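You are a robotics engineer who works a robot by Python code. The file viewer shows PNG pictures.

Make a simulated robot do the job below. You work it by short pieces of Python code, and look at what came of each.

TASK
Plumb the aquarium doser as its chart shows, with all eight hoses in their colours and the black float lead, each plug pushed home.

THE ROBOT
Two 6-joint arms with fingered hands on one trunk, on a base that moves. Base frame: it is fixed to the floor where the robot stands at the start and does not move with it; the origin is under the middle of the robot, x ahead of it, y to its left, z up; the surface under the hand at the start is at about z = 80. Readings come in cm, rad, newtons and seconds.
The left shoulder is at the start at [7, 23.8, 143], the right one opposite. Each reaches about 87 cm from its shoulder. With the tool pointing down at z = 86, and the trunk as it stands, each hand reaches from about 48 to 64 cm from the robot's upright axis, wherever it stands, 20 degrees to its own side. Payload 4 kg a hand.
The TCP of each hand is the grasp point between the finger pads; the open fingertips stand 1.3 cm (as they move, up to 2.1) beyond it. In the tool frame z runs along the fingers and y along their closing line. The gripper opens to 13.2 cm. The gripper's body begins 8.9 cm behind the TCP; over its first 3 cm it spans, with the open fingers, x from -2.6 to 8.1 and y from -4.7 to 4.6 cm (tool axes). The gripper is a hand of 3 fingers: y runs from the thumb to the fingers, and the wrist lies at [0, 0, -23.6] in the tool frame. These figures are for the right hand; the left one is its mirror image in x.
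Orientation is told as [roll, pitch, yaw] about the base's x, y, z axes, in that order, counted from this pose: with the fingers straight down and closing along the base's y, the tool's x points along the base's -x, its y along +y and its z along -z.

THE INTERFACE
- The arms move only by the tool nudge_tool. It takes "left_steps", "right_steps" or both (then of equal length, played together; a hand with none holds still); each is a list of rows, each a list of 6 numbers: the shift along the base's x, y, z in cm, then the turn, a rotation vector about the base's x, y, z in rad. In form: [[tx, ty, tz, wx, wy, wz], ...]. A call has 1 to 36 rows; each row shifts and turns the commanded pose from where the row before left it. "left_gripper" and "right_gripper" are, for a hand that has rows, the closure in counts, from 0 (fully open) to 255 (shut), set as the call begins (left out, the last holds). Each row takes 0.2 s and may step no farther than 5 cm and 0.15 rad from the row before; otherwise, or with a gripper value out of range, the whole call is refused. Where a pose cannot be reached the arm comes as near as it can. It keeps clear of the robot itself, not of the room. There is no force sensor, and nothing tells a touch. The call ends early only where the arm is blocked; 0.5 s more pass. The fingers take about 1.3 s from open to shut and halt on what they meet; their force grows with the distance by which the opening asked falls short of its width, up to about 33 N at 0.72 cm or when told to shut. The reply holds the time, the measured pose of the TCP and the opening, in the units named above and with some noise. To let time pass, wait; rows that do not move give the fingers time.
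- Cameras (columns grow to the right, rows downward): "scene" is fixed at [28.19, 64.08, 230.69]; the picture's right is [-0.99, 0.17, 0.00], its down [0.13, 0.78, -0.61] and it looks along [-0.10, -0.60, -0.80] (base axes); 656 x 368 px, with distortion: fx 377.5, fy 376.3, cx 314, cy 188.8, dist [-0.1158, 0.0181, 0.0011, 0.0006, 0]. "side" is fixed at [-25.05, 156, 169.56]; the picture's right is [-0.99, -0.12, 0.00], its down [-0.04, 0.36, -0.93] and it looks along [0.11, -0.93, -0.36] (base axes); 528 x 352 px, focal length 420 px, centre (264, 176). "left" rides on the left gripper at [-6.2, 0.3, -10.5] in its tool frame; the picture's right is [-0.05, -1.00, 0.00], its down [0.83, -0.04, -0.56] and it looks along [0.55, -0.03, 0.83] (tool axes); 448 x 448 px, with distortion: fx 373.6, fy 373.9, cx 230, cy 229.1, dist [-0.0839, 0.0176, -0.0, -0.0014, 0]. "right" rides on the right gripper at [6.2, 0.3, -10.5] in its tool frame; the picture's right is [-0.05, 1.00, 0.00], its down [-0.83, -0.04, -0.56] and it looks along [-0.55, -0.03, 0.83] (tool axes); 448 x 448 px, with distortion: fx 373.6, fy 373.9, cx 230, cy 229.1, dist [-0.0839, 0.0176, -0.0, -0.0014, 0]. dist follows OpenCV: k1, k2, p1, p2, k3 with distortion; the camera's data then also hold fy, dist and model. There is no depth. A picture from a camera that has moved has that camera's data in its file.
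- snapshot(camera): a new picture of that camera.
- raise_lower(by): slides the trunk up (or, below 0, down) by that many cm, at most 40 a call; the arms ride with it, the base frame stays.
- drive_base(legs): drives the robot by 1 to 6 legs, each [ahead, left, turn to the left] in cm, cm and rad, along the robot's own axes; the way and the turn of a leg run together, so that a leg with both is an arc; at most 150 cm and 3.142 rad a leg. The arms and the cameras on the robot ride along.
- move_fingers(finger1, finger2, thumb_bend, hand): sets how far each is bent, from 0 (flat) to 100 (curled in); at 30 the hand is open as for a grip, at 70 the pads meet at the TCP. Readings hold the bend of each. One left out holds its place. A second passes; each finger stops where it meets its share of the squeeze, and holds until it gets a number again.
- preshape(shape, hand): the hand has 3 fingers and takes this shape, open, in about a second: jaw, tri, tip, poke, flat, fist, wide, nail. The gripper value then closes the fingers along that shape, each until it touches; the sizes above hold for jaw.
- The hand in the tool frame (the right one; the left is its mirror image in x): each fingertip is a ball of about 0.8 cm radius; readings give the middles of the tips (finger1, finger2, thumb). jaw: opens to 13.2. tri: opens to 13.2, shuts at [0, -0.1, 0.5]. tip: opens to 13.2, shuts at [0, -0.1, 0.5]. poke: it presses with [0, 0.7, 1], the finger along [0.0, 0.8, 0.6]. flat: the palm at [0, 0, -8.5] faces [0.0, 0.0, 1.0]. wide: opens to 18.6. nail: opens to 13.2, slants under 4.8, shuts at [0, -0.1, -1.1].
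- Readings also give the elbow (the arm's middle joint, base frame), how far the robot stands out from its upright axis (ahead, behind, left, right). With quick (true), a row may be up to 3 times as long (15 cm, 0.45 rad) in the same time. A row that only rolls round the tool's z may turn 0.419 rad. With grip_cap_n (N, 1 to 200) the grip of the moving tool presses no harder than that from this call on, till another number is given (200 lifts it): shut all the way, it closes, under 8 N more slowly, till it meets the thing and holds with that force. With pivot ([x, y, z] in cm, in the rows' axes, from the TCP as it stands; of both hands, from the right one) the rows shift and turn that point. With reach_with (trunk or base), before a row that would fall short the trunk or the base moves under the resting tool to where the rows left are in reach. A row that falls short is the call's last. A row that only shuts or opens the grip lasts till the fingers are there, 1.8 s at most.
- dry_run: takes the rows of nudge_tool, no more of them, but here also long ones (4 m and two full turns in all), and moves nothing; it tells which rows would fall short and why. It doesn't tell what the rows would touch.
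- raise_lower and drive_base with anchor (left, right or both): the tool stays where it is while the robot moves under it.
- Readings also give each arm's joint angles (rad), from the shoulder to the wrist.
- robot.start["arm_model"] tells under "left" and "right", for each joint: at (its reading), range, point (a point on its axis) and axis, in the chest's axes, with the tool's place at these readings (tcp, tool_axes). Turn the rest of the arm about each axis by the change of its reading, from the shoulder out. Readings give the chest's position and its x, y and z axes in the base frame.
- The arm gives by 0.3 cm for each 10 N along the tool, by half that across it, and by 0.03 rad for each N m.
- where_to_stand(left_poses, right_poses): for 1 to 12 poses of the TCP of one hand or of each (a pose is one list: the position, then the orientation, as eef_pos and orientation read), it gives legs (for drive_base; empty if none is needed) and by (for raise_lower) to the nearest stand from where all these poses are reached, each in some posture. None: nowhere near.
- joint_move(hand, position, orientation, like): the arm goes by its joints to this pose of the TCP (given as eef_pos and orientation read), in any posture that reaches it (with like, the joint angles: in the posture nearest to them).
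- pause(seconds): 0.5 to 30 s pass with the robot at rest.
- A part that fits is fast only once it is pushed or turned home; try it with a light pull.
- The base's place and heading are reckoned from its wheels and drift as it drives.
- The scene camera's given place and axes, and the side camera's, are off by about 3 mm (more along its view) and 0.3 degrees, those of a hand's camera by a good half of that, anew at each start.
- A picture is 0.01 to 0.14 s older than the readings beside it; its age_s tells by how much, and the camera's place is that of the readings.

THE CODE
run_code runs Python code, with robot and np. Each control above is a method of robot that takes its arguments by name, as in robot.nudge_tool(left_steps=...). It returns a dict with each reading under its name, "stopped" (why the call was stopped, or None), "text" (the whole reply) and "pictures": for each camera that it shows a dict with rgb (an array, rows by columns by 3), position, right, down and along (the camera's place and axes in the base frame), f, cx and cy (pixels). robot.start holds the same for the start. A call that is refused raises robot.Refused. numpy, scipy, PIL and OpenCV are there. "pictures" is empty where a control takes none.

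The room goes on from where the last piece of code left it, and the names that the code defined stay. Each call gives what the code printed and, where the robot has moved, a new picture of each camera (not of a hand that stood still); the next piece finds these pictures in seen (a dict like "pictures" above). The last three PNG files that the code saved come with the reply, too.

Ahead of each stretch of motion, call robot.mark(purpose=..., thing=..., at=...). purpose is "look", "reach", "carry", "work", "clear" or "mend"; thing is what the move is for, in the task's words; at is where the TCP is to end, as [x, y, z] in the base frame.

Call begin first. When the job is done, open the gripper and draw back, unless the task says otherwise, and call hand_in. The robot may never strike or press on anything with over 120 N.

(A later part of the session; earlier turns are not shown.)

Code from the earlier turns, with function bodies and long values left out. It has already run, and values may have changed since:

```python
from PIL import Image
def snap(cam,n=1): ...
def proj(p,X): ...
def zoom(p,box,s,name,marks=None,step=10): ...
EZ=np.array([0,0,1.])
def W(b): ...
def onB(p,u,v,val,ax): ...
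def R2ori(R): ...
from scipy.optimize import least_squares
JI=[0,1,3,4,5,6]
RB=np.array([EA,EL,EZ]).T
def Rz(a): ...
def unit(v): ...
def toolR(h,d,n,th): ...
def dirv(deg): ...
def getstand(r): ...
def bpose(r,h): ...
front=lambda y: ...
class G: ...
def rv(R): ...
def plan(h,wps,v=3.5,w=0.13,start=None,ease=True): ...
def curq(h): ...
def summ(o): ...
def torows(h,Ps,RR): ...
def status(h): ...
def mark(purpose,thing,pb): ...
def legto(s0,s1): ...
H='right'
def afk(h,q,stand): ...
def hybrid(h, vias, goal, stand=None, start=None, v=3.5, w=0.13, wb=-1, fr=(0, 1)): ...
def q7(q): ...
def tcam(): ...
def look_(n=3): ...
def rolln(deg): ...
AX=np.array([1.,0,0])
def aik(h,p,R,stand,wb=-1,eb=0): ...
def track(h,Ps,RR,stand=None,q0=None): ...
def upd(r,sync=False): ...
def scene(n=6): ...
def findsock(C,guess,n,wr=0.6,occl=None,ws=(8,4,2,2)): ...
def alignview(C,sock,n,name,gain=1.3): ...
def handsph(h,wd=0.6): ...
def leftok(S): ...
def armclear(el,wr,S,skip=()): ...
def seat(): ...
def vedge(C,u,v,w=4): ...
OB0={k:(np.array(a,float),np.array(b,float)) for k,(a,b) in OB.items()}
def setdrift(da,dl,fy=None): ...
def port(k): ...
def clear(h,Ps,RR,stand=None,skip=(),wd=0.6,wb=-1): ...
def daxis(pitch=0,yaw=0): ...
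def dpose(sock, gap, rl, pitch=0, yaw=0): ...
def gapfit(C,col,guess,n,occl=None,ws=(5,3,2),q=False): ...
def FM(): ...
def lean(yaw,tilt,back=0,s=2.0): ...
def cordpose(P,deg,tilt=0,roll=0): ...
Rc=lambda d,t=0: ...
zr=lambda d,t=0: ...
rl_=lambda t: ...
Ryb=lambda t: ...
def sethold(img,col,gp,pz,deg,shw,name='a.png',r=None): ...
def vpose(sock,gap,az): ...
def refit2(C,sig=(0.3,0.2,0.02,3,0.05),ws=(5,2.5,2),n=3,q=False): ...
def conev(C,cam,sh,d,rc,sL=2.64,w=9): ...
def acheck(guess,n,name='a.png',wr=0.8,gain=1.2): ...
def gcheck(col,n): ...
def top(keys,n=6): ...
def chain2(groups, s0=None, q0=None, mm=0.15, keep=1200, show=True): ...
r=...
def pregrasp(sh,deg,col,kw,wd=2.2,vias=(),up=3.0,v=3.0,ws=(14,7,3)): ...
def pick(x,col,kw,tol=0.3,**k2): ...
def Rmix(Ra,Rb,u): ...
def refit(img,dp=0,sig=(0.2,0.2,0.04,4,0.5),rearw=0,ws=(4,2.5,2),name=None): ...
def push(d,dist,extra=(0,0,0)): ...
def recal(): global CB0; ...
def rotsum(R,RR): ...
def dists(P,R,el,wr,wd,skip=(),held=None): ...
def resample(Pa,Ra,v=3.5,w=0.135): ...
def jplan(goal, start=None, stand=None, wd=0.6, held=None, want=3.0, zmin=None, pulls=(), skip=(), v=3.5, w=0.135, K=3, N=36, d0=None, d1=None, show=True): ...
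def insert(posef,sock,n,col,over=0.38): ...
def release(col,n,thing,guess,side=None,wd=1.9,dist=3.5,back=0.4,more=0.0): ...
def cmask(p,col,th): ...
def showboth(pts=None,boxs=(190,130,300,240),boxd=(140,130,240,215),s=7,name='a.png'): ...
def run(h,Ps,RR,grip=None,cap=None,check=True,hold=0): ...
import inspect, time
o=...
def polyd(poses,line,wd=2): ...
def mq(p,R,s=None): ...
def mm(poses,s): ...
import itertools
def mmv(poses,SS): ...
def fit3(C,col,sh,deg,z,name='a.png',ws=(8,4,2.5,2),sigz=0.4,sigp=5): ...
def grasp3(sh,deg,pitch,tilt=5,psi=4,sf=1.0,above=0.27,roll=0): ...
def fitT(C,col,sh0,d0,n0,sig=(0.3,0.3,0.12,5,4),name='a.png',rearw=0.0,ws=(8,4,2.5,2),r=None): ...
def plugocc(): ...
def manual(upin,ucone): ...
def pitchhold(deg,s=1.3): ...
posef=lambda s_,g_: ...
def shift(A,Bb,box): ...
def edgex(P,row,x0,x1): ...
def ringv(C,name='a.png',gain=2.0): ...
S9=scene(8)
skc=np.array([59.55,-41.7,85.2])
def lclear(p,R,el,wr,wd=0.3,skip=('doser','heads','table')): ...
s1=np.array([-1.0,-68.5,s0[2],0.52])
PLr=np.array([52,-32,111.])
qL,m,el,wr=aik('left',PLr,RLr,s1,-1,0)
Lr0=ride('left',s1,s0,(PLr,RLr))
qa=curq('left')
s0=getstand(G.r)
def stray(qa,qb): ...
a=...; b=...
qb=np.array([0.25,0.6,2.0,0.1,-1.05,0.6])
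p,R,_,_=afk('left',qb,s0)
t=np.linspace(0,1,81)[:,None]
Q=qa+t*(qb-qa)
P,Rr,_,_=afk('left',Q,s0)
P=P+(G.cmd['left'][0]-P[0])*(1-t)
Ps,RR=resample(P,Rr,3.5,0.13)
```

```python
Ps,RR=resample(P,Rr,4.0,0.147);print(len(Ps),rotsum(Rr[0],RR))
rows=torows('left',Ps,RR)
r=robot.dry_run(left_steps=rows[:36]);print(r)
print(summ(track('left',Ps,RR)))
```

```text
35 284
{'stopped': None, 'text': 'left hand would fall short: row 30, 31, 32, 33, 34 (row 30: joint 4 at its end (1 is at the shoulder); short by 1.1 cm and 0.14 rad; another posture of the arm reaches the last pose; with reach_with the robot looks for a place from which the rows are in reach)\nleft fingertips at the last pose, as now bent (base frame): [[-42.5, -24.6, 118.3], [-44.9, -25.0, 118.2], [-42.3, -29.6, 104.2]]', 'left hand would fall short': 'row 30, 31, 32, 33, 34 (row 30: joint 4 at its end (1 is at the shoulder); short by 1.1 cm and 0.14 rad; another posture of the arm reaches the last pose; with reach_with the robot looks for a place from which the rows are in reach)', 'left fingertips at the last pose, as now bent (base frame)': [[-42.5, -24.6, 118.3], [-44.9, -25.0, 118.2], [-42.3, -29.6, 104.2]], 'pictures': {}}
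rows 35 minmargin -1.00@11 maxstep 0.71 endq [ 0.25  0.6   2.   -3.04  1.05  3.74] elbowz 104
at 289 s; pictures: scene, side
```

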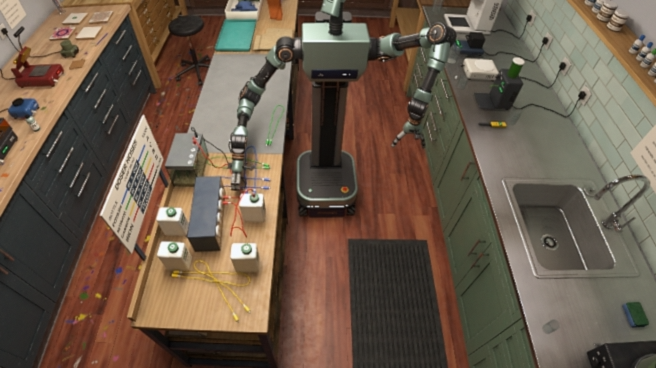

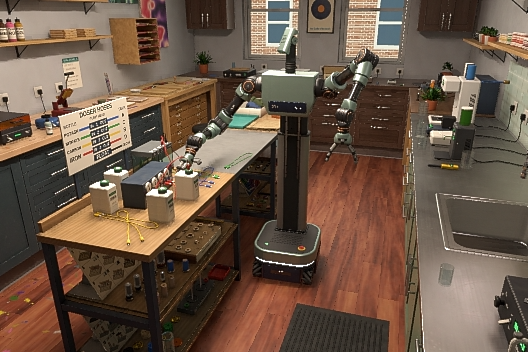

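```python
rs=np.random.RandomState(1);cand=[]
L=handsph('left',13.2).copy();L[:,0]*=-1
for i in range(6000):
    qb=np.array([rs.uniform(-0.4,0.8),rs.uniform(0.0,1.1),rs.uniform(1.5,2.35),rs.uniform(-1.3,0.8),rs.uniform(-1.7,-0.4),rs.uniform(-0.8,1.3)])
    Q=qa+np.linspace(0,1,21)[:,None]*(qb-qa);P,Rr,el,wr=afk('left',Q,s0);u=unit(P[-1]-P[0]);D=P-P[0];t=np.clip(D@u,0,np.linalg.norm(P[-1]-P[0]))
    st=np.linalg.norm(D-t[:,None]*u,axis=1).max();sink=min(P[0,2],P[-1,2])-P[:,2].min()
    if st>13 or sink>2: continue
    ln=np.linalg.norm(np.diff(P,axis=0),axis=1).sum()+np.linalg.norm(P[-1]-Lr0[0]);rt=np.radians(rotsum(Rr[0],Rr))+np.linalg.norm(rv(Rr[-1].T@Lr0[1]))
    cand.append((ln+15*rt+st,round(ln),round(rt,1),round(st,1),round(P[:,0].min()),qb.round(2).tolist(),P[-1].round().tolist()))
cand.sort()
for c in cand[:12]: print(c[1:])
```

```text
(48, np.float64(5.8), np.float64(4.5), -31, [-0.28, 0.79, 2.28, 0.57, -0.43, 0.4], [-20.0, -46.0, 106.0])
(49, np.float64(5.8), np.float64(4.2), -31, [-0.21, 0.79, 2.33, 0.65, -0.53, -0.53], [-18.0, -46.0, 109.0])
(49, np.float64(5.9), np.float64(4.2), -31, [-0.35, 0.32, 2.28, 0.31, -0.48, -0.69], [-18.0, -47.0, 102.0])
(47, np.float64(6.1), np.float64(4.1), -31, [-0.34, 0.04, 2.27, 0.63, -0.45, -0.01], [-13.0, -47.0, 105.0])
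(48, np.float64(6.0), np.float64(6.0), -31, [-0.29, 0.11, 2.31, -0.08, -0.42, -0.16], [-20.0, -45.0, 108.0])
(50, np.float64(6.0), np.float64(5.6), -31, [-0.33, 0.07, 2.22, 0.37, -0.48, -0.64], [-16.0, -46.0, 100.0])
(51, np.float64(5.9), np.float64(4.6), -31, [-0.15, 0.56, 2.19, 0.42, -0.42, -0.48], [-22.0, -41.0, 109.0])
(47, np.float64(6.2), np.float64(4.4), -31, [-0.23, 0.16, 2.28, 0.53, -0.48, 0.44], [-15.0, -45.0, 108.0])
(52, np.float64(5.9), np.float64(5.9), -31, [-0.29, 0.51, 2.26, 0.42, -0.57, 0.04], [-20.0, -46.0, 102.0])
(49, np.float64(6.2), np.float64(5.4), -31, [-0.23, 0.25, 2.26, -0.0, -0.43, 0.69], [-21.0, -43.0, 108.0])
(53, np.float64(6.0), np.float64(4.8), -31, [-0.09, 0.78, 2.22, 0.66, -0.46, 0.63], [-21.0, -42.0, 112.0])
(54, np.float64(5.9), np.float64(5.6), -31, [-0.22, 0.67, 2.35, 0.39, -0.74, 0.01], [-21.0, -46.0, 105.0])
at 289 s; pictures: none, as the robot has not moved
```

```python
ok=False
for qb in ([-0.2,0.25,2.22,0.5,-0.55,0.5],[-0.23,0.67,2.25,0.45,-0.6,0.3],[-0.1,0.8,2.2,0.6,-0.5,0.6]):
    qb=np.array(qb);p,R,_,_=afk('left',qb,s0);print(stray(qa,qb)[:2])
    try:
        r=robot.joint_move(hand='left',position=[float(v) for v in W(p)],orientation=[float(v) for v in R2ori(RB@R)],like=q7(qb));ok=True;break
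    except robot.Refused as e: print('refused',e)
if ok:
    upd(r);G.cmd['left']=bpose(r,'left');print(r['t'],G.cmd['left'][0],curq('left'))
    Ps,RR=hybrid('left',[],Lr0,v=4.3)
    o=track('left',Ps,RR);print(summ(o))
    if np.abs(curq('left')-qb).max()<0.2 and min(x[1] for x in o)>0.08:
        run('left',Ps,RR,grip=245);status('left')
```

```text
(6.7, 0.1)
refused it found no way there; nothing moved
(5.6, 0.0)
294.2 [-21.63 -44.49 103.55] [-0.16  0.59  2.18  0.52 -0.64  0.17]
rows 13 minmargin 0.15@12 maxstep 0.14 endq [ 0.69 -0.16  1.75  0.48 -1.85  0.95] elbowz 97
t=297.3 left [ -0.54 -37.09 111.08] err [ 0.1  -0.18  0.08] [0.004, 0.001, 0.003] w 0.57 q [ 0.72 -0.14  1.66  0.49 -1.81  0.94] tips [[-1.23, 0.94, 0.51], [1.25, 1.14, 0.46], [-0.05, -1.12, 0.35]]
at 297 s; pictures: scene, left, side
```

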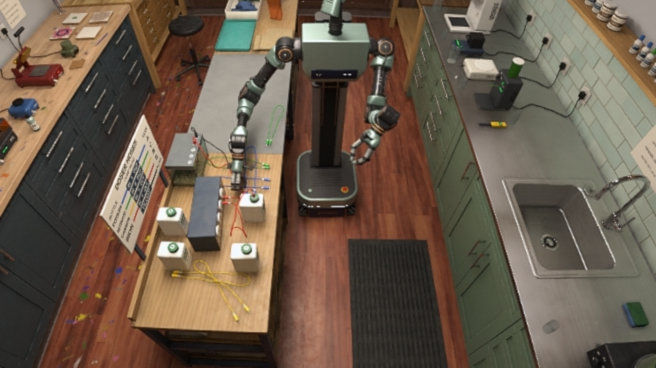

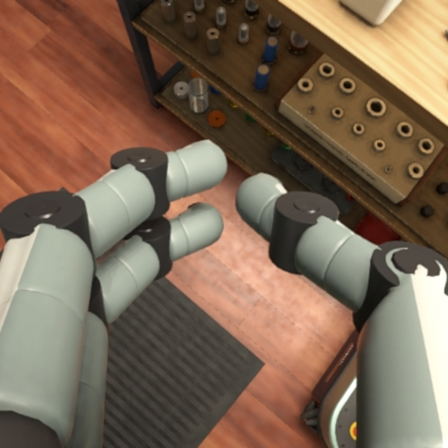

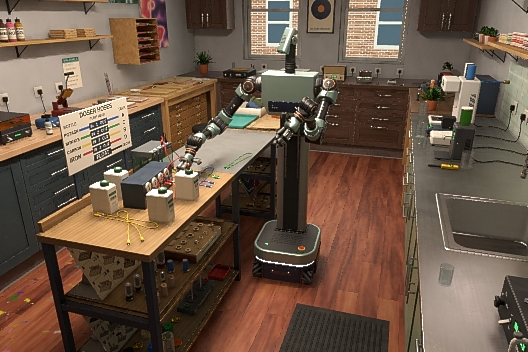

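```python
s0=getstand(G.r);leg=legto(s0,s1);print(leg)
mark('reach','doser, to steady it with the left hand',PLr)
r=robot.drive_base(legs=[leg],anchor='right');G.off=np.zeros(3);upd(r,True);G.errs=[np.zeros(3)];print(r['text'][:300]);print(getstand(r),G.cmd[H][0],G.cmd['left'][0],curq(H),curq('left'))
C=look_(8);zoom(C,(0,0,448,448),2,'c.png',step=50,marks=proj(C,W(skc)))
```

```text
[26.190396101986064, 22.80492017120088, -1.063]
STOPPED None ['cut short: leg 1']
t: 305.1
left_eef_pos: [38.94, -37.19, 111.18]
left_orientation: [0.003, -0.787, -0.469]
left_gripper_width: 0.59
left_shape: jaw
left_bend: [69.0, 69.0, 68.0]
left_fingertips: [[-1.23, 0.94, 0.51], [1.25, 1.14, 0.46], [0.06, -1.17, 0.38]]
left_joint angles: [0.723, -0.138, 0.0, 1.662, 0.492, -1.808
[ -2.19 -73.56 128.97   0.67] [ 53.2  -41.01  85.37] [ 44.91 -29.71 111.18] [ 0.32 -0.09  1.42  0.48 -1.18 -1.02] [ 0.72 -0.14  1.66  0.49 -1.81  0.94]
at 305 s; pictures: scene, right, left, side, c.png
```

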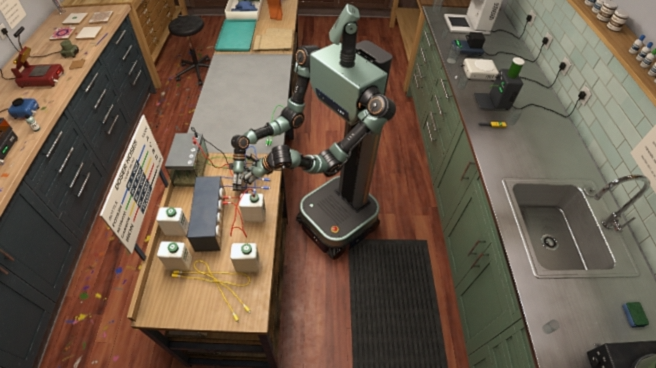

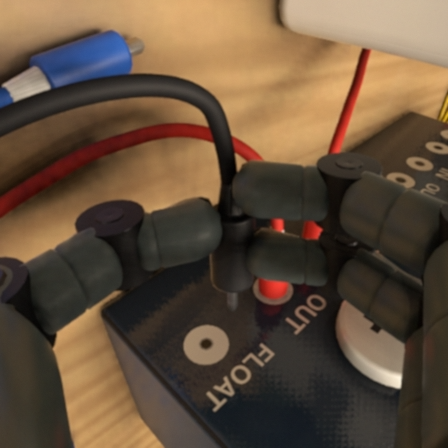

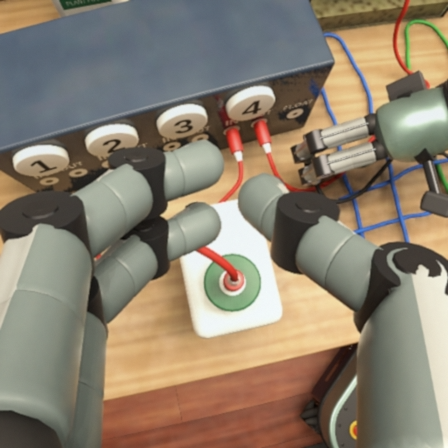

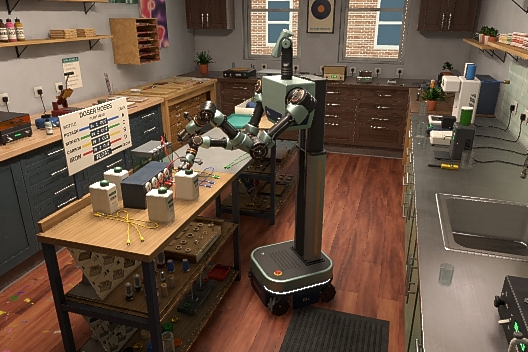

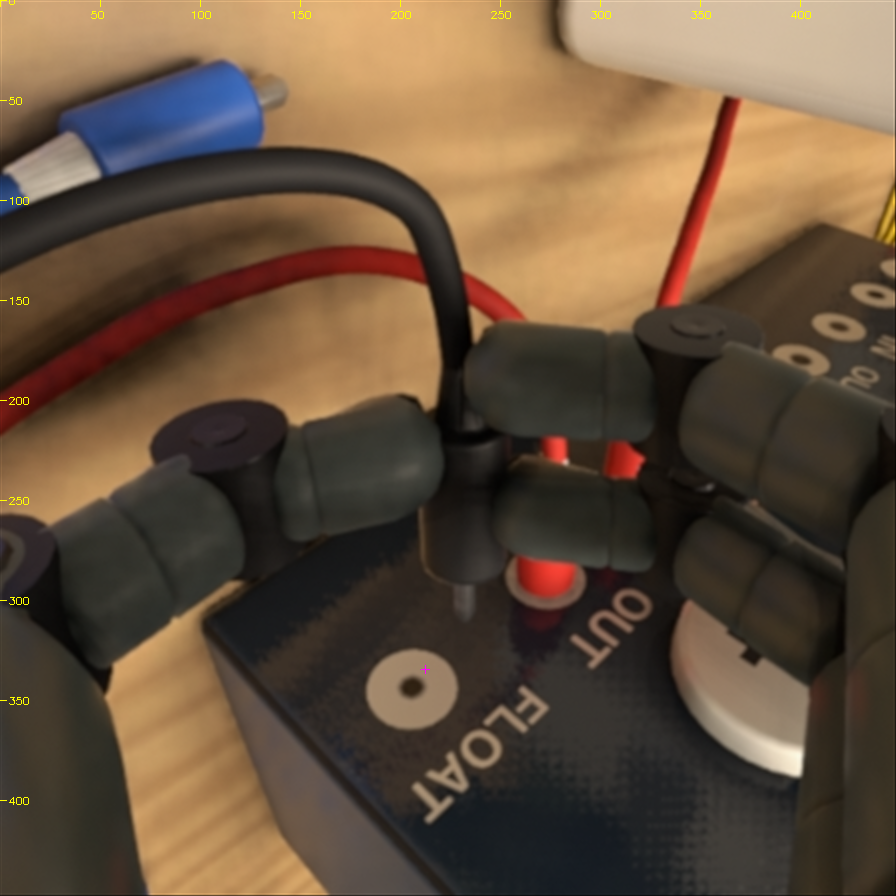

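```python
print(G.r['text'][-700:])
s=getstand(G.r);sk,E=findsock(C,onB(C,206,344,59.9,0),-AX,occl=plugocc(),wr=0.9,ws=(6,3,2,2));print(sk)
setdrift(sk[0]-58.2-1.0,sk[1]+40.8)
res=[]
for P_ in ((61.5,-28),(61.5,-32),(62,-24)):
 for az in (-30,-15,0,15):
  for tl in (35,45,55,65):
    RL=toolR('left',dirv(az),EZ,np.radians(tl))@Rz(np.pi);pl=np.array([P_[0],P_[1],94.8])-RL@[0,0,0.5]
    q,m,el,wr=aik('left',pl,RL,s,-1,0);cl,kn=lclear(pl,RL,el,wr)
    if m>0.0: res.append((round(float(m),2),P_,az,tl,q.round(2).tolist(),round(float(cl[0]),1),kn[0],wr.round().tolist()))
for r_ in sorted(res)[::-1][:20]: print(r_)
CL=snap('left',4);Sd=snap('side',6);S=scene(6)
```

```text
[0.723, -0.138, 0.0, 1.662, 0.492, -1.808, 0.944]
left_elbow: [2.79, -41.01, 106.93]
right_eef_pos: [45.1, -49.78, 85.37]
right_orientation: [0.78, -0.122, -0.172]
right_gripper_width: 0.34
right_shape: nail
right_bend: [75.0, 73.0, 90.0]
right_fingertips: [[1.18, 0.86, -1.15], [-1.18, 1.08, -1.1], [-0.04, -1.24, -1.19]]
right_joint angles: [0.323, -0.086, 0.0, 1.419, 0.485, -1.182, -1.018]
right_elbow: [12.37, -81.36, 99.66]
trunk travel left (down, up): [-73.5, 20.5]
robot x, y, heading: [-15.18, -72.01, 0.488]
stands out: [68.0, 26.5, 30.0, 29.7]
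chest position: [-14.82, -71.92, 129.04]
chest axes: [[0.8847, 0.4661, -0.0031], [-0.4661, 0.8847, 0.0], [0.0028, 0.0014, 1.0]]
cut short: leg 1
ring [ 59.9  -42.06  85.17   1.  ] by radius [ 59.67 -42.16  85.28] res 0.28 n 48
[ 59.69 -42.15  85.27]
(0.19, (62, -24), 0, 65, [0.75, -0.2, 0.83, 0.67, -0.68, 0.63], -4.2, 'pI', [40.0, -24.0, 105.0])
(0.16, (61.5, -32), -15, 65, [0.71, -0.24, 0.9, 0.77, -0.89, 0.44], -4.2, 'pI', [40.0, -26.0, 105.0])
(0.15, (62, -24), 0, 55, [0.84, -0.22, 0.79, 0.43, -0.82, 0.84], -4.2, 'pI', [42.0, -24.0, 109.0])
(0.13, (61.5, -28), 0, 65, [0.64, -0.27, 1.01, 0.54, -0.72, 0.72], -4.2, 'pI', [40.0, -28.0, 105.0])
(0.13, (61.5, -32), -15, 55, [0.78, -0.27, 0.89, 0.53, -1.0, 0.62], -4.2, 'pI', [42.0, -27.0, 109.0])
(0.11, (61.5, -28), 0, 55, [0.73, -0.29, 0.97, 0.32, -0.88, 0.9], -4.2, 'pI', [42.0, -28.0, 109.0])
(0.1, (61.5, -28), -15, 65, [0.81, -0.17, 0.74, 0.9, -0.87, 0.36], -4.2, 'pI', [40.0, -22.0, 105.0])
(0.1, (61.5, -32), -15, 45, [0.89, -0.3, 0.78, 0.35, -1.1, 0.75], -2.3, 'pI', [45.0, -28.0, 112.0])
(0.09, (62, -24), 15, 65, [0.66, -0.31, 0.97, 0.17, -0.54, 1.11], -4.2, 'pI', [41.0, -30.0, 105.0])
(0.09, (61.5, -28), 0, 45, [0.85, -0.31, 0.85, 0.17, -1.01, 1.02], -2.5, 'pI', [44.0, -28.0, 112.0])
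(0.08, (62, -24), 15, 55, [0.75, -0.32, 0.92, 0.02, -0.74, 1.25], -4.2, 'pI', [43.0, -29.0, 109.0])
(0.08, (62, -24), 15, 45, [0.9, -0.32, 0.77, -0.04, -0.9, 1.35], -2.3, 'pI', [46.0, -28.0, 112.0])
(0.08, (61.5, -28), -15, 55, [0.88, -0.2, 0.72, 0.64, -0.97, 0.55], -4.2, 'pI', [42.0, -23.0, 109.0])
(0.05, (61.5, -32), 0, 65, [0.56, -0.35, 1.1, 0.42, -0.73, 0.76], -3.8, 'pI', [40.0, -32.0, 105.0])
(0.03, (61.5, -32), 0, 55, [0.65, -0.38, 1.07, 0.21, -0.9, 0.94], -3.8, 'pI', [42.0, -32.0, 109.0])
(0.02, (61.5, -28), 15, 35, [0.98, -0.38, 0.68, -0.15, -1.06, 1.45], 0.3, 'pI', [48.0, -32.0, 115.0])
(0.01, (61.5, -28), 15, 65, [0.56, -0.39, 1.09, 0.06, -0.57, 1.14], -3.6, 'pI', [40.0, -34.0, 105.0])
(0.01, (61.5, -28), 15, 45, [0.79, -0.4, 0.93, -0.14, -0.96, 1.37], -2.3, 'pI', [45.0, -32.0, 112.0])
(0.01, (61.5, -32), 0, 45, [0.77, -0.39, 0.96, 0.08, -1.04, 1.06], -2.4, 'pI', [44.0, -32.0, 112.0])
(0.01, (61.5, -32), 0, 35, [0.94, -0.39, 0.75, 0.0, -1.14, 1.15], -0.0, 'pI', [48.0, -32.0, 115.0])
at 305 s; pictures: none, as the robot has not moved
```

```python
Image.fromarray(np.hstack([zoom(S,(215,170,275,245),10,None),zoom(Sd,(150,140,210,215),10,None)])).save('a.png')
SS=np.array(list(itertools.product(s[0]+np.arange(0,9,1.),s[1]+np.arange(-4,9,1.),[s[2],s[2]+3],s[3]+np.arange(-0.2,0.21,0.05))));SS=SS[SS[:,0]+front(SS[:,3])<32]
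Rp=[dpose(sk,g_,-45) for g_ in (-1.4,2.5)];MR=np.full(len(SS),9.)
for p,R in Rp:
    qr,m,el,wr=aik(H,p,R,SS,-1);MR=np.minimum(MR,np.minimum(qr[:,1]+0.09+0.2,(armclear(el,np.broadcast_to(wr,el.shape),SS,skip=('pD','rD'))-1)*0.1))
res=[]
for P_ in ((61.5,-28),(61.5,-32)):
 for az in (-30,-15,0):
  for tl in (25,35):
    RL=toolR('left',dirv(az),EZ,np.radians(tl))@Rz(np.pi);pl=np.array([P_[0],P_[1],94.8])-RL@[0,0,0.5]
    q,m,el,wr=aik('left',pl,RL,SS,-1,0);m=np.minimum(m,aik('left',pl+[0,0,4],RL,SS,-1,0)[1]);cl,kn=lclear(pl,RL,el,wr);M=np.minimum(m,MR);j=M.argmax()
    res.append((round(float(M[j]),2),P_,az,tl,(SS[j]-s).round(2).tolist(),q[j].round(2).tolist(),round(float(qr[j,1]),2),round(float(cl[j]),1)))
for r_ in sorted(res)[::-1]: print(r_)
```

```text
(0.19, (61.5, -28), -30, 35, [0.0, 8.0, 0.0, -0.15], [0.91, -0.19, 0.86, 0.36, -1.38, 0.66], -0.1, 1.1)
(0.17, (61.5, -28), -15, 35, [1.0, 4.0, 3.0, -0.1], [0.85, -0.22, 0.86, 0.24, -1.24, 0.85], -0.12, 0.3)
(0.16, (61.5, -28), -30, 25, [2.0, 8.0, 0.0, -0.15], [0.94, -0.23, 0.86, 0.19, -1.51, 0.72], -0.13, 3.7)
(0.16, (61.5, -32), -30, 35, [0.0, 6.0, 3.0, -0.15], [0.86, -0.23, 0.85, 0.33, -1.32, 0.65], -0.13, 1.0)
(0.14, (61.5, -28), 0, 35, [0.0, 2.0, 3.0, -0.1], [0.85, -0.25, 0.86, 0.08, -1.15, 1.13], -0.14, -0.0)
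(0.14, (61.5, -28), -15, 25, [1.0, 6.0, 3.0, -0.15], [0.92, -0.24, 0.81, 0.1, -1.36, 0.95], -0.15, 2.9)
(0.14, (61.5, -32), -30, 25, [0.0, 8.0, 3.0, -0.2], [0.9, -0.25, 0.83, 0.16, -1.43, 0.76], -0.15, 3.7)
(0.13, (61.5, -32), -15, 35, [0.0, 1.0, 3.0, -0.1], [0.88, -0.24, 0.8, 0.23, -1.2, 0.86], -0.16, 0.3)
(0.12, (61.5, -28), 0, 25, [0.0, 5.0, 3.0, -0.15], [0.92, -0.27, 0.79, -0.02, -1.3, 1.23], -0.15, 2.6)
(0.12, (61.5, -32), -15, 25, [0.0, 4.0, 3.0, -0.15], [0.94, -0.27, 0.77, 0.07, -1.33, 0.98], -0.17, 2.9)
(0.11, (61.5, -32), 0, 35, [1.0, -3.0, 3.0, -0.05], [0.88, -0.28, 0.8, 0.08, -1.12, 1.1], -0.18, -0.0)
(0.09, (61.5, -32), 0, 25, [0.0, 2.0, 3.0, -0.15], [0.91, -0.29, 0.82, -0.04, -1.31, 1.24], -0.2, 2.6)
at 305 s; pictures: a.png
```

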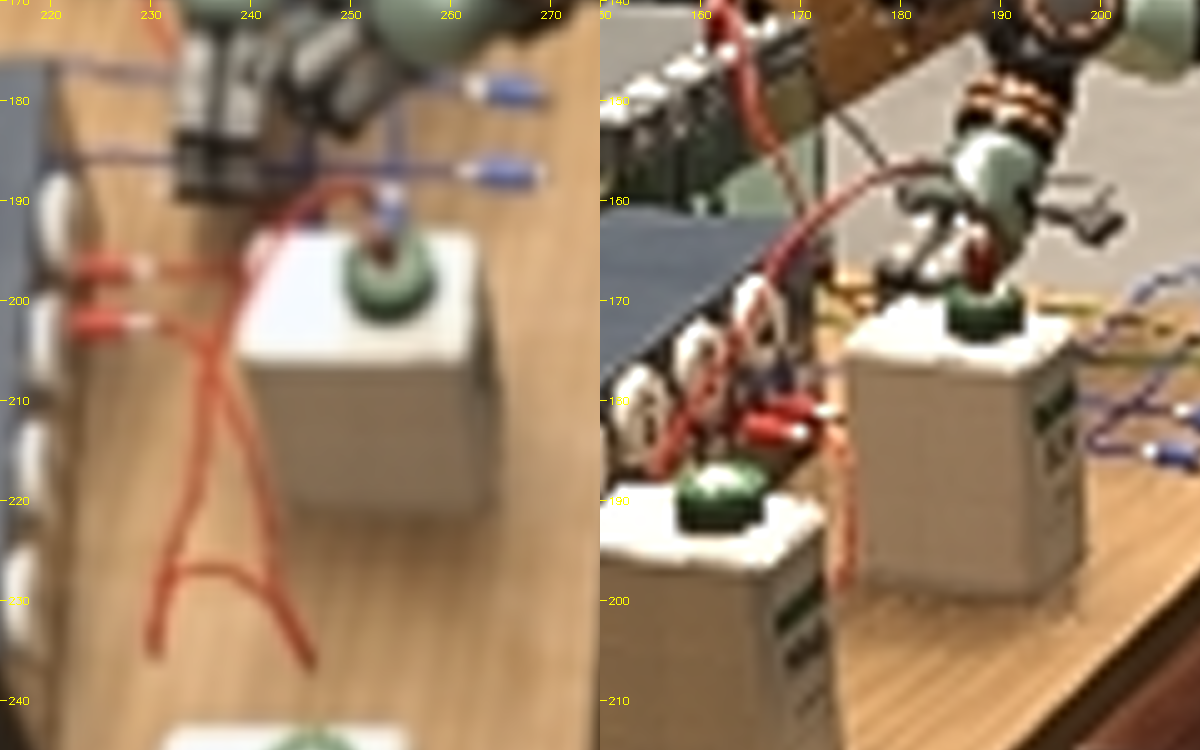

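```python
OB0['pI']=(np.array([42,-30.3,96.]),np.array([48,-22,103.5]));setdrift(*G.dr[:2])
RL=toolR('left',dirv(-15),EZ,np.radians(45))@Rz(np.pi);tips=np.array(G.r['left_fingertips']);k=(tips@RL.T)[:,2].argmin();print(tips@RL.T)
for P_ in ((61.2,-31),(61.2,-29)):
    PL=np.array([P_[0],P_[1],93.9+0.8])-RL@tips[k]
    Ps,RR=plan('left',[(PL+[-2.5,0.5,6],RL),(PL+[0,0,1.0],RL)],v=3.0)
    o=track('left',Ps,RR);print(PL,summ(o),[round(float(lclear(p,R,x[3],x[4])[0][0]),1) for p,R,x in zip(Ps,RR,o)])
    rows=torows('left',np.vstack([Ps,PL-[0,0,0.8]]),np.concatenate([RR,[RL]]));print(robot.dry_run(left_steps=rows)['text'])
```

```text
[[ 1.43  0.59  0.51]
 [-0.24  1.25 -1.21]
 [-0.08 -1.19 -0.31]]
[ 61.44 -32.25  95.91] rows 9 minmargin 0.09@6 maxstep 0.13 endq [ 0.9  -0.31  0.82  0.34 -1.13  0.78] elbowz 107 [6.3, 5.2, 4.3, 4.6, 5.2, 4.8, 3.0, 0.6, 0.1]
every row is in reach
left fingertips at the last pose, as now bent (base frame): [[56.3, -42.2, 95.6], [54.8, -41.5, 93.9], [54.6, -43.8, 94.8]]
[ 61.44 -30.25  95.91] rows 9 minmargin 0.12@8 maxstep 0.14 endq [ 0.95 -0.28  0.74  0.39 -1.11  0.75] elbowz 107 [6.3, 5.1, 4.3, 4.6, 4.9, 4.8, 2.9, 0.6, 0.1]
every row is in reach
left fingertips at the last pose, as now bent (base frame): [[56.7, -40.3, 95.6], [55.2, -39.5, 93.9], [54.9, -41.9, 94.8]]
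at 305 s; pictures: scene, side
```

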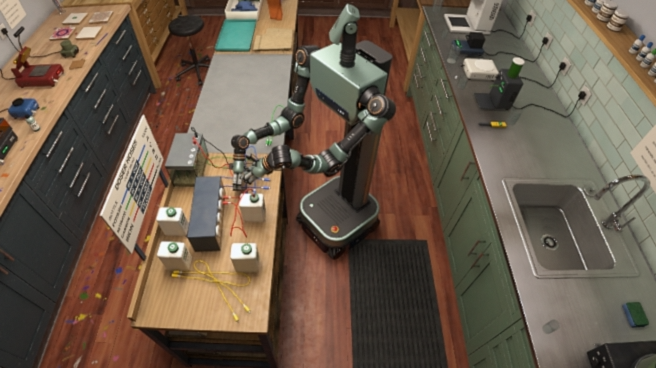

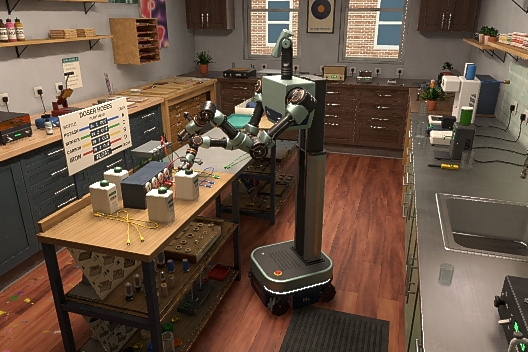

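```python
def run2(Lp,Rp_,**kw):
    n=max(len(Lp[0]),len(Rp_[0]));rl=torows('left',*Lp);rr=torows(H,*Rp_);rl+=[[0.]*6]*(n-len(rl));rr+=[[0.]*6]*(n-len(rr))
    r=robot.nudge_tool(left_steps=rl,right_steps=rr,**kw);G.cmd['left']=(Lp[0][-1].copy(),Lp[1][-1].copy());G.cmd[H]=(Rp_[0][-1].copy(),Rp_[1][-1].copy());upd(r);status('left');status(H);return r
PL=np.array([61.2,-30,93.9+0.8])-RL@tips[k]
Lp=plan('left',[(PL+[-2.5,0.5,6],RL),(PL+[0,0,0.9],RL)],v=3.0)
r0=onB(C,206,344,sk[2],2);r1=onB(C,399.5,180,sk[2],2);r2=onB(C,437,147,sk[2],2);print(r0,r1,r2,(r2[0]-r0[0])/(r2[1]-r0[1]))
G.fy=-(r2[0]-r0[0])/(r2[1]-r0[1]);G.fy=float(np.clip(G.fy,0.02,0.07))
posef=lambda s_,g_:dpose(s_,g_,-45)
b=posef(sk,0.5);print(clear(H,[posef(sk,-1.38)[0]],[b[1]],skip=('rD','pD','doser')))
Rp_=plan(H,[(posef(sk,1.3)[0]+[0,0,0.2],b[1]),b],v=0.45)
run2(Lp,Rp_);G.off=bpose(G.r,H)[0]-G.cmd[H][0]
C=look_(8);sk2,E=findsock(C,sk,-AX,occl=plugocc(),wr=0.8,ws=(8,4,2,2));print(sk2)
alignview(C,sk2,-AX,'a.png',gain=2.0)
```

```text
[ 59.73 -42.14  85.27] [ 58.61 -24.52  85.27] [ 58.15 -17.94  85.27] -0.06514909627227791
{'table': (2.1, 0, 16), 'heads': (1.08, 0, 9)}
t=307.5 left [ 61.95 -31.09  96.66] err [ 0.51  0.15 -0.15] [-0.001, -0.001, 0.0] w 0.59 q [ 1.08 -0.27  0.46  0.45 -0.98  0.7 ] tips [[-1.23, 0.94, 0.51], [1.25, 1.14, 0.46], [0.06, -1.17, 0.38]]
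t=307.5 right [ 55.99 -41.31  84.19] err [ 0.01  0.01 -0.14] [-0.0, 0.001, -0.001] w 0.34 q [ 0.39 -0.03  1.29  0.57 -1.13 -1.07] tips [[1.18, 0.86, -1.15], [-1.18, 1.08, -1.1], [-0.04, -1.24, -1.19]]
ring [ 59.69 -42.16  85.2    0.97] by radius [ 59.78 -42.11  85.15] res 0.27 n 42
[ 59.76 -42.12  85.16]
gap 0.56 miss [ 0.   -0.01 -0.03]
at 308 s; pictures: scene, right, left, side, a.png
```

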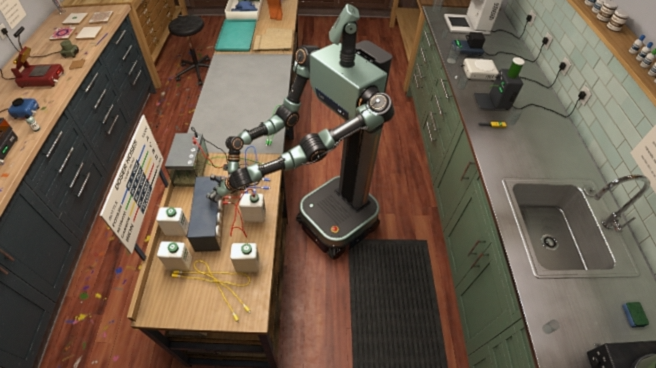

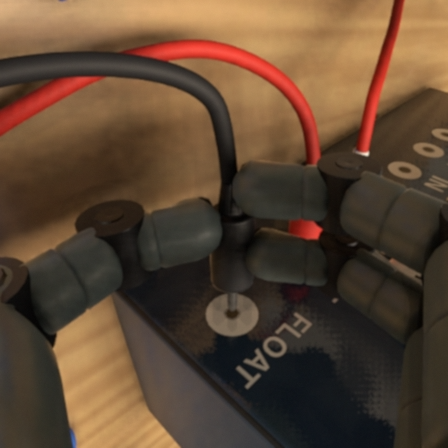

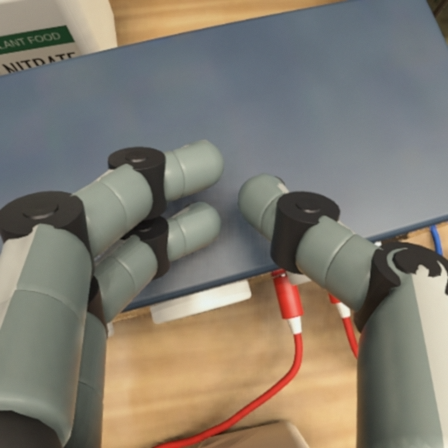

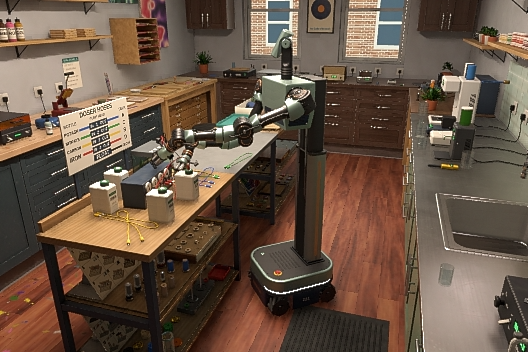

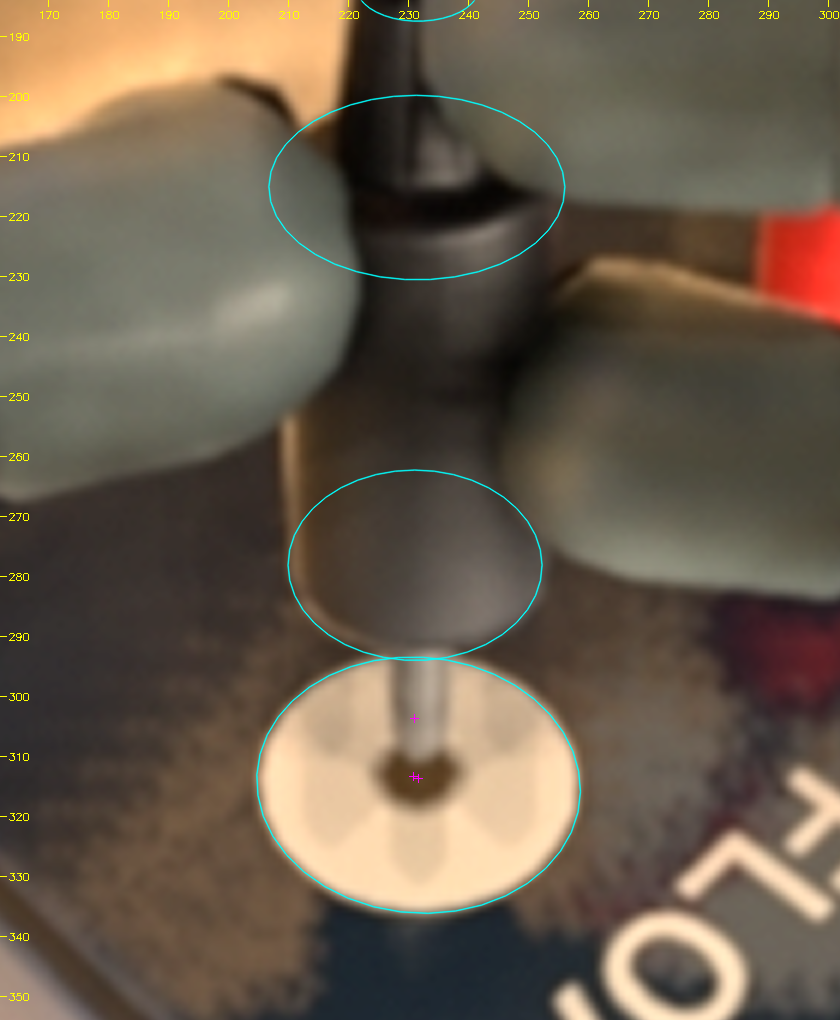

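```python
def manualv(vrear,vfront,vpin):
    h0=dict(G.hold)
    def f(y):
        G.hold=dict(h0);pitchhold(y[1]);G.hold['sh']=G.hold['sh']+G.hold['d']*y[0];hd=G.hold;cam=tcam()
        return [proj(cam,hd['sh']-hd['d']*2.64+hd['n']*hd['r'])[1]-4-vrear,proj(cam,hd['sh']+hd['n']*hd['r'])[1]-vfront,proj(cam,hd['sh']+hd['d']*hd['pin'])[1]+3.2-vpin]
    o=least_squares(f,[0,0.],x_scale=[0.05,1]);print('manualv',o.x,f(o.x));seat()
manualv(222.5,292.5,310.5);manual(232,230.5)
mark('work','doser, steadied by the left hand; black plug into FLOAT',posef(sk2,-1.4)[0])
p,R=G.cmd['left'];Lp=(np.array([p+[0,0,-z_] for z_ in (0.4,0.75,1.05,1.3,1.5)]),np.array([R]*5))
pp=[posef(sk2,g_) for g_ in (0.4,0.2,-0.05,-0.25,-0.45)]
run2(Lp,(np.array([a for a,b in pp]),np.array([b for a,b in pp])))
C=look_(8);ringv(C);S10=scene(8);print([edgex(P,188,189,200) for P in (S9,S,S10)])
```

```text
manualv [-0.05  3.51] [np.float64(-0.538700445733383), np.float64(1.4622899295026173), np.float64(-0.8479991154378581)]
tips s [3.1  0.75 1.78] above [-0.31 -0.22 -0.2 ] yaw 2.9 tilt 3.4
manual [0.02 0.01]
tips s [3.09 0.74 1.79] above [-0.31 -0.22 -0.2 ] yaw 2.2 tilt 3.4
t=308.9 left [ 61.71 -31.17  95.57] err [0.27 0.08 0.26] [0.001, -0.006, 0.002] w 0.66 q [ 1.07 -0.26  0.44  0.46 -0.95  0.68] tips [[-1.23, 0.94, 0.51], [1.25, 1.14, 0.46], [0.06, -1.17, 0.38]]
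t=308.9 right [ 56.85 -41.22  84.36] err [-0.11  0.05 -0.03] [0.005, 0.002, 0.0] w 0.33 q [ 0.46  0.    1.19  0.65 -1.17 -1.1 ] tips [[1.18, 0.86, -1.15], [-1.18, 1.08, -1.1], [-0.04, -1.24, -1.19]]
ring box u 204..261 bottom v 323
[193.49, 193.53, 193.54]
at 309 s; pictures: scene, right, left, side, a.png
```

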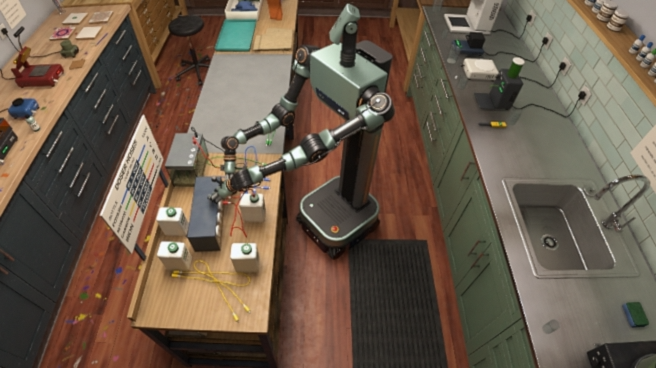

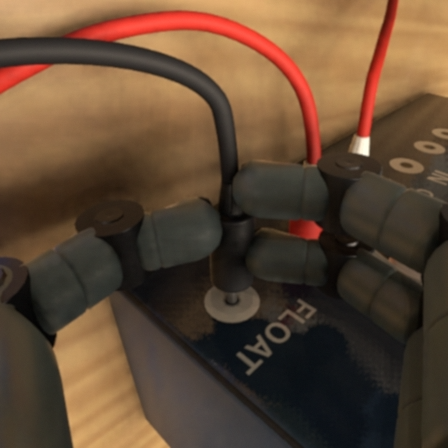

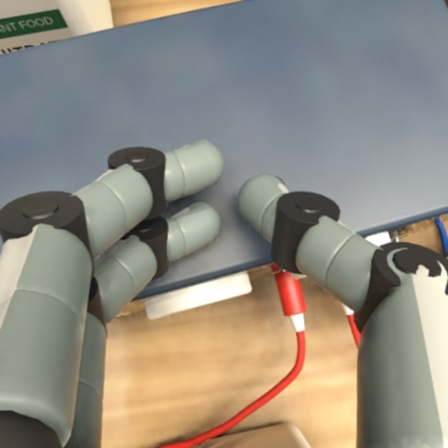

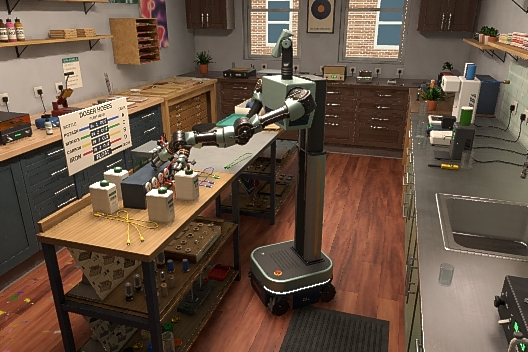

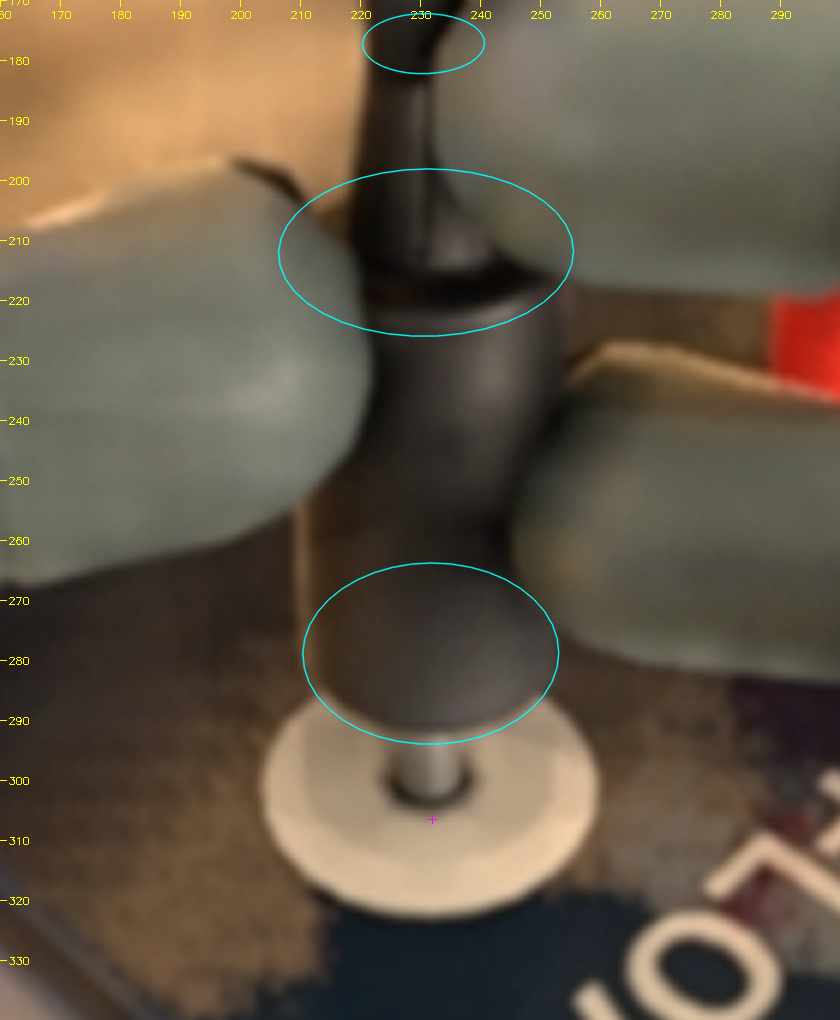

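```python
p,R=G.cmd['left'];Lp=(np.array([p+[0,0,-0.2],p+[0,0,-0.35]]),np.array([R]*2))
p,R=G.cmd[H];d=daxis();Rp_=(np.array([p+d*x_ for x_ in (0.15,0.4,0.7,1.0,1.0)]),np.array([R]*5))
run2(Lp,Rp_)
C=look_(8);ringv(C);S11=scene(8);print([edgex(P,188,189,200) for P in (S9,S10,S11)])
```

```text
t=309.9 left [ 61.69 -31.2   95.6 ] err [0.24 0.05 0.64] [0.003, -0.012, 0.001] w 0.61 q [ 1.09 -0.26  0.39  0.47 -0.92  0.66] tips [[-1.23, 0.94, 0.51], [1.21, 1.05, 0.56], [0.06, -1.17, 0.38]]
t=309.9 right [ 57.36 -41.26  84.27] err [-0.59 -0.05 -0.12] [0.006, 0.006, 0.001] w 0.35 q [ 0.48  0.01  1.15  0.67 -1.16 -1.11] tips [[1.18, 0.86, -1.15], [-1.18, 1.08, -1.1], [-0.04, -1.24, -1.19]]
ring box u 202..260 bottom v 320
[193.49, 193.54, 193.28]
at 310 s; pictures: scene, right, side, a.png
```

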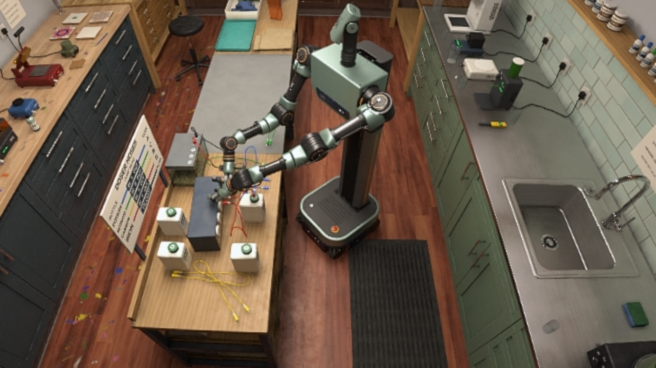

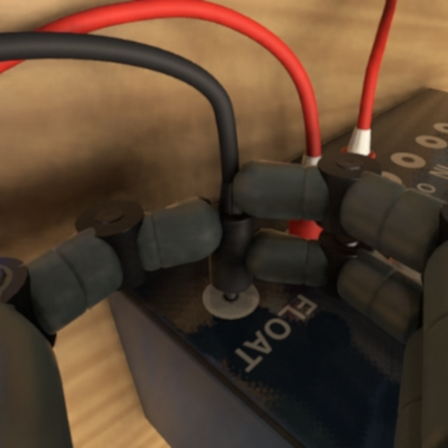

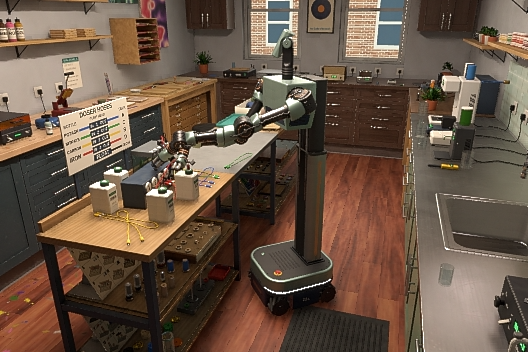

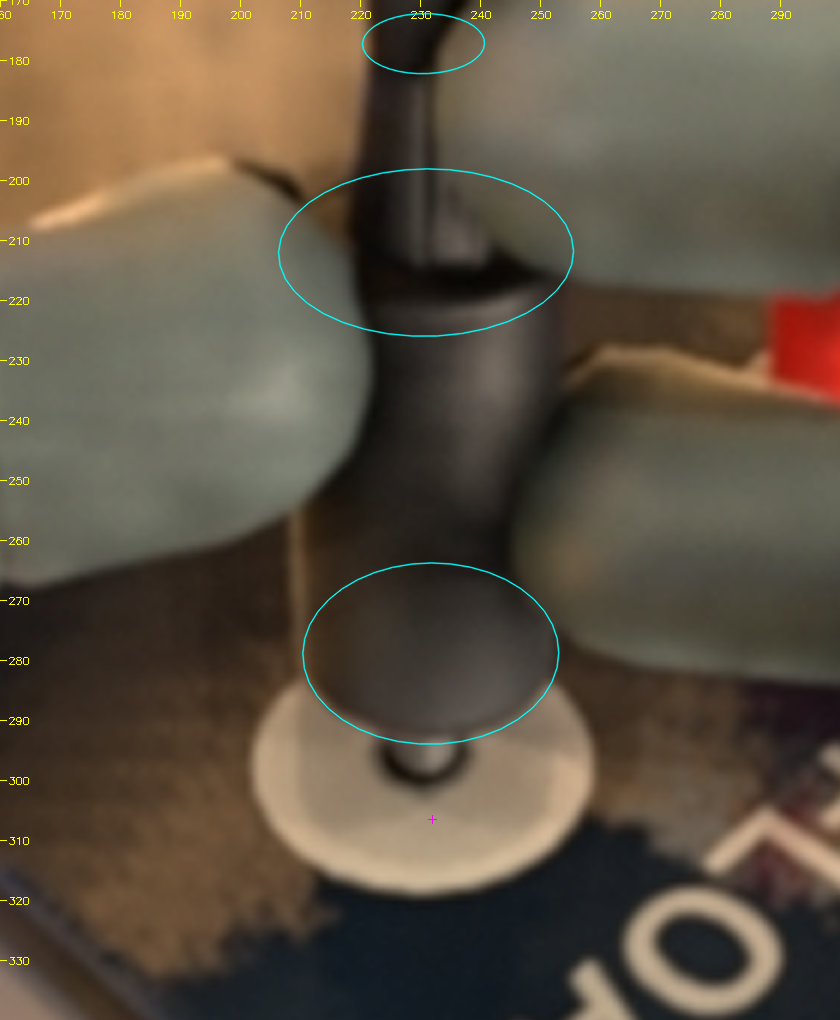

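```python
n_=G.cmd[H][1]@G.hold['n']
push(daxis(),0.4,n_*0.08)
C=look_(8);ringv(C);S12=scene(8);print([edgex(P,188,189,200) for P in (S10,S11,S12)]);status('left')
```

```text
t=310.7 right [ 57.68 -41.26  84.24] err [-0.68 -0.03 -0.2 ] [0.006, 0.006, 0.001] w 0.34 q [ 0.49  0.02  1.13  0.67 -1.15 -1.12] tips [[1.18, 0.86, -1.15], [-1.18, 1.08, -1.1], [-0.04, -1.24, -1.19]]
ring box u 202..260 bottom v 319
[193.54, 193.28, 192.59]
t=310.7 left [ 61.7  -31.22  95.62] err [0.26 0.03 0.66] [0.004, -0.012, 0.001] w 0.6 q [ 1.09 -0.26  0.39  0.48 -0.92  0.66] tips [[-1.23, 0.94, 0.51], [1.21, 1.05, 0.56], [0.06, -1.17, 0.38]]
at 311 s; pictures: scene, right, side, a.png
```

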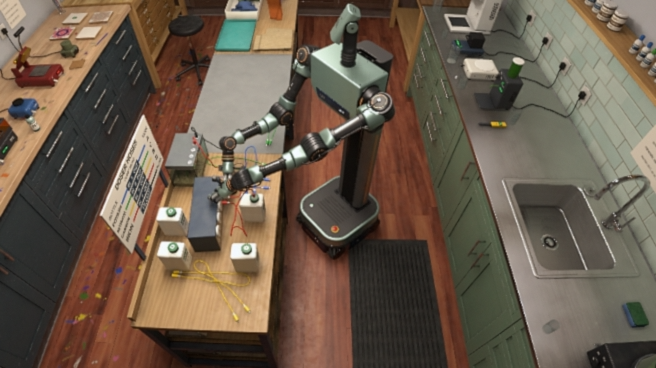

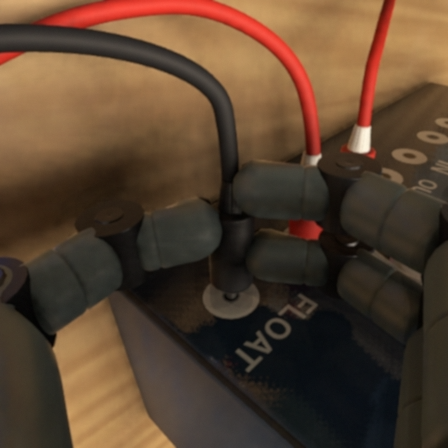

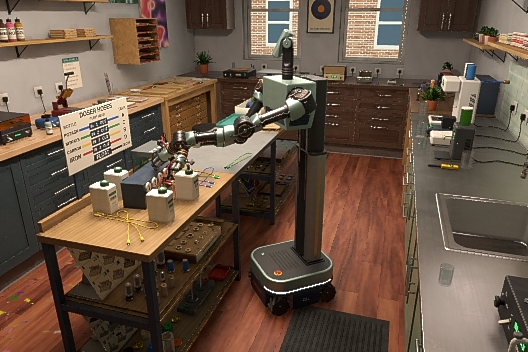

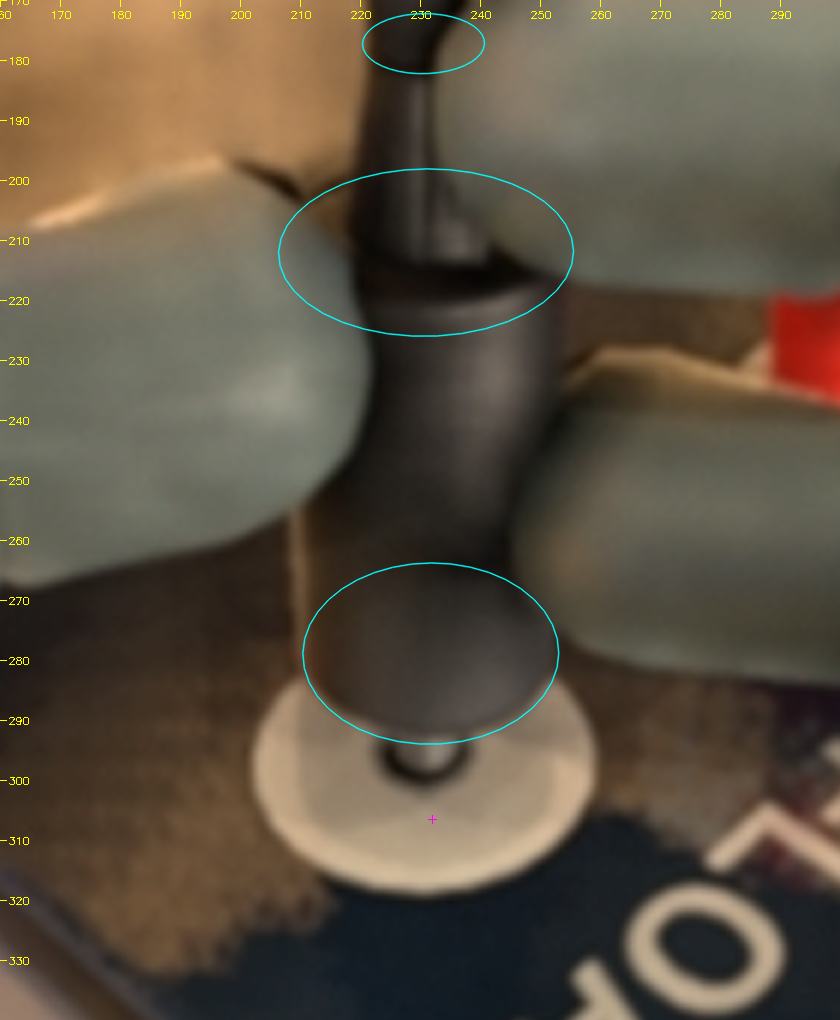

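```python
mark('mend','black float lead into doser FLOAT',G.cmd[H][0])
p,R=G.cmd[H];d=daxis();n_=unit(rolln(-45))
run(H,np.array([p-d*0.3+n_*0.1,p-d*0.4+n_*0.35,p-d*0.4+n_*0.6]),np.array([R]*3),hold=1);status(H)
C=look_(8);ringv(C)
```

```text
t=311.9 right [ 57.69 -41.44  84.56] err [-0.27  0.24 -0.31] [0.004, 0.008, 0.001] w 0.22 q [ 0.48  0.02  1.17  0.67 -1.17 -1.11] tips [[1.18, 0.86, -1.15], [-1.13, 1.02, -0.94], [0.04, -1.24, -1.07]]
ring box u 202..258 bottom v 310
at 312 s; pictures: scene, right, side, a.png
```

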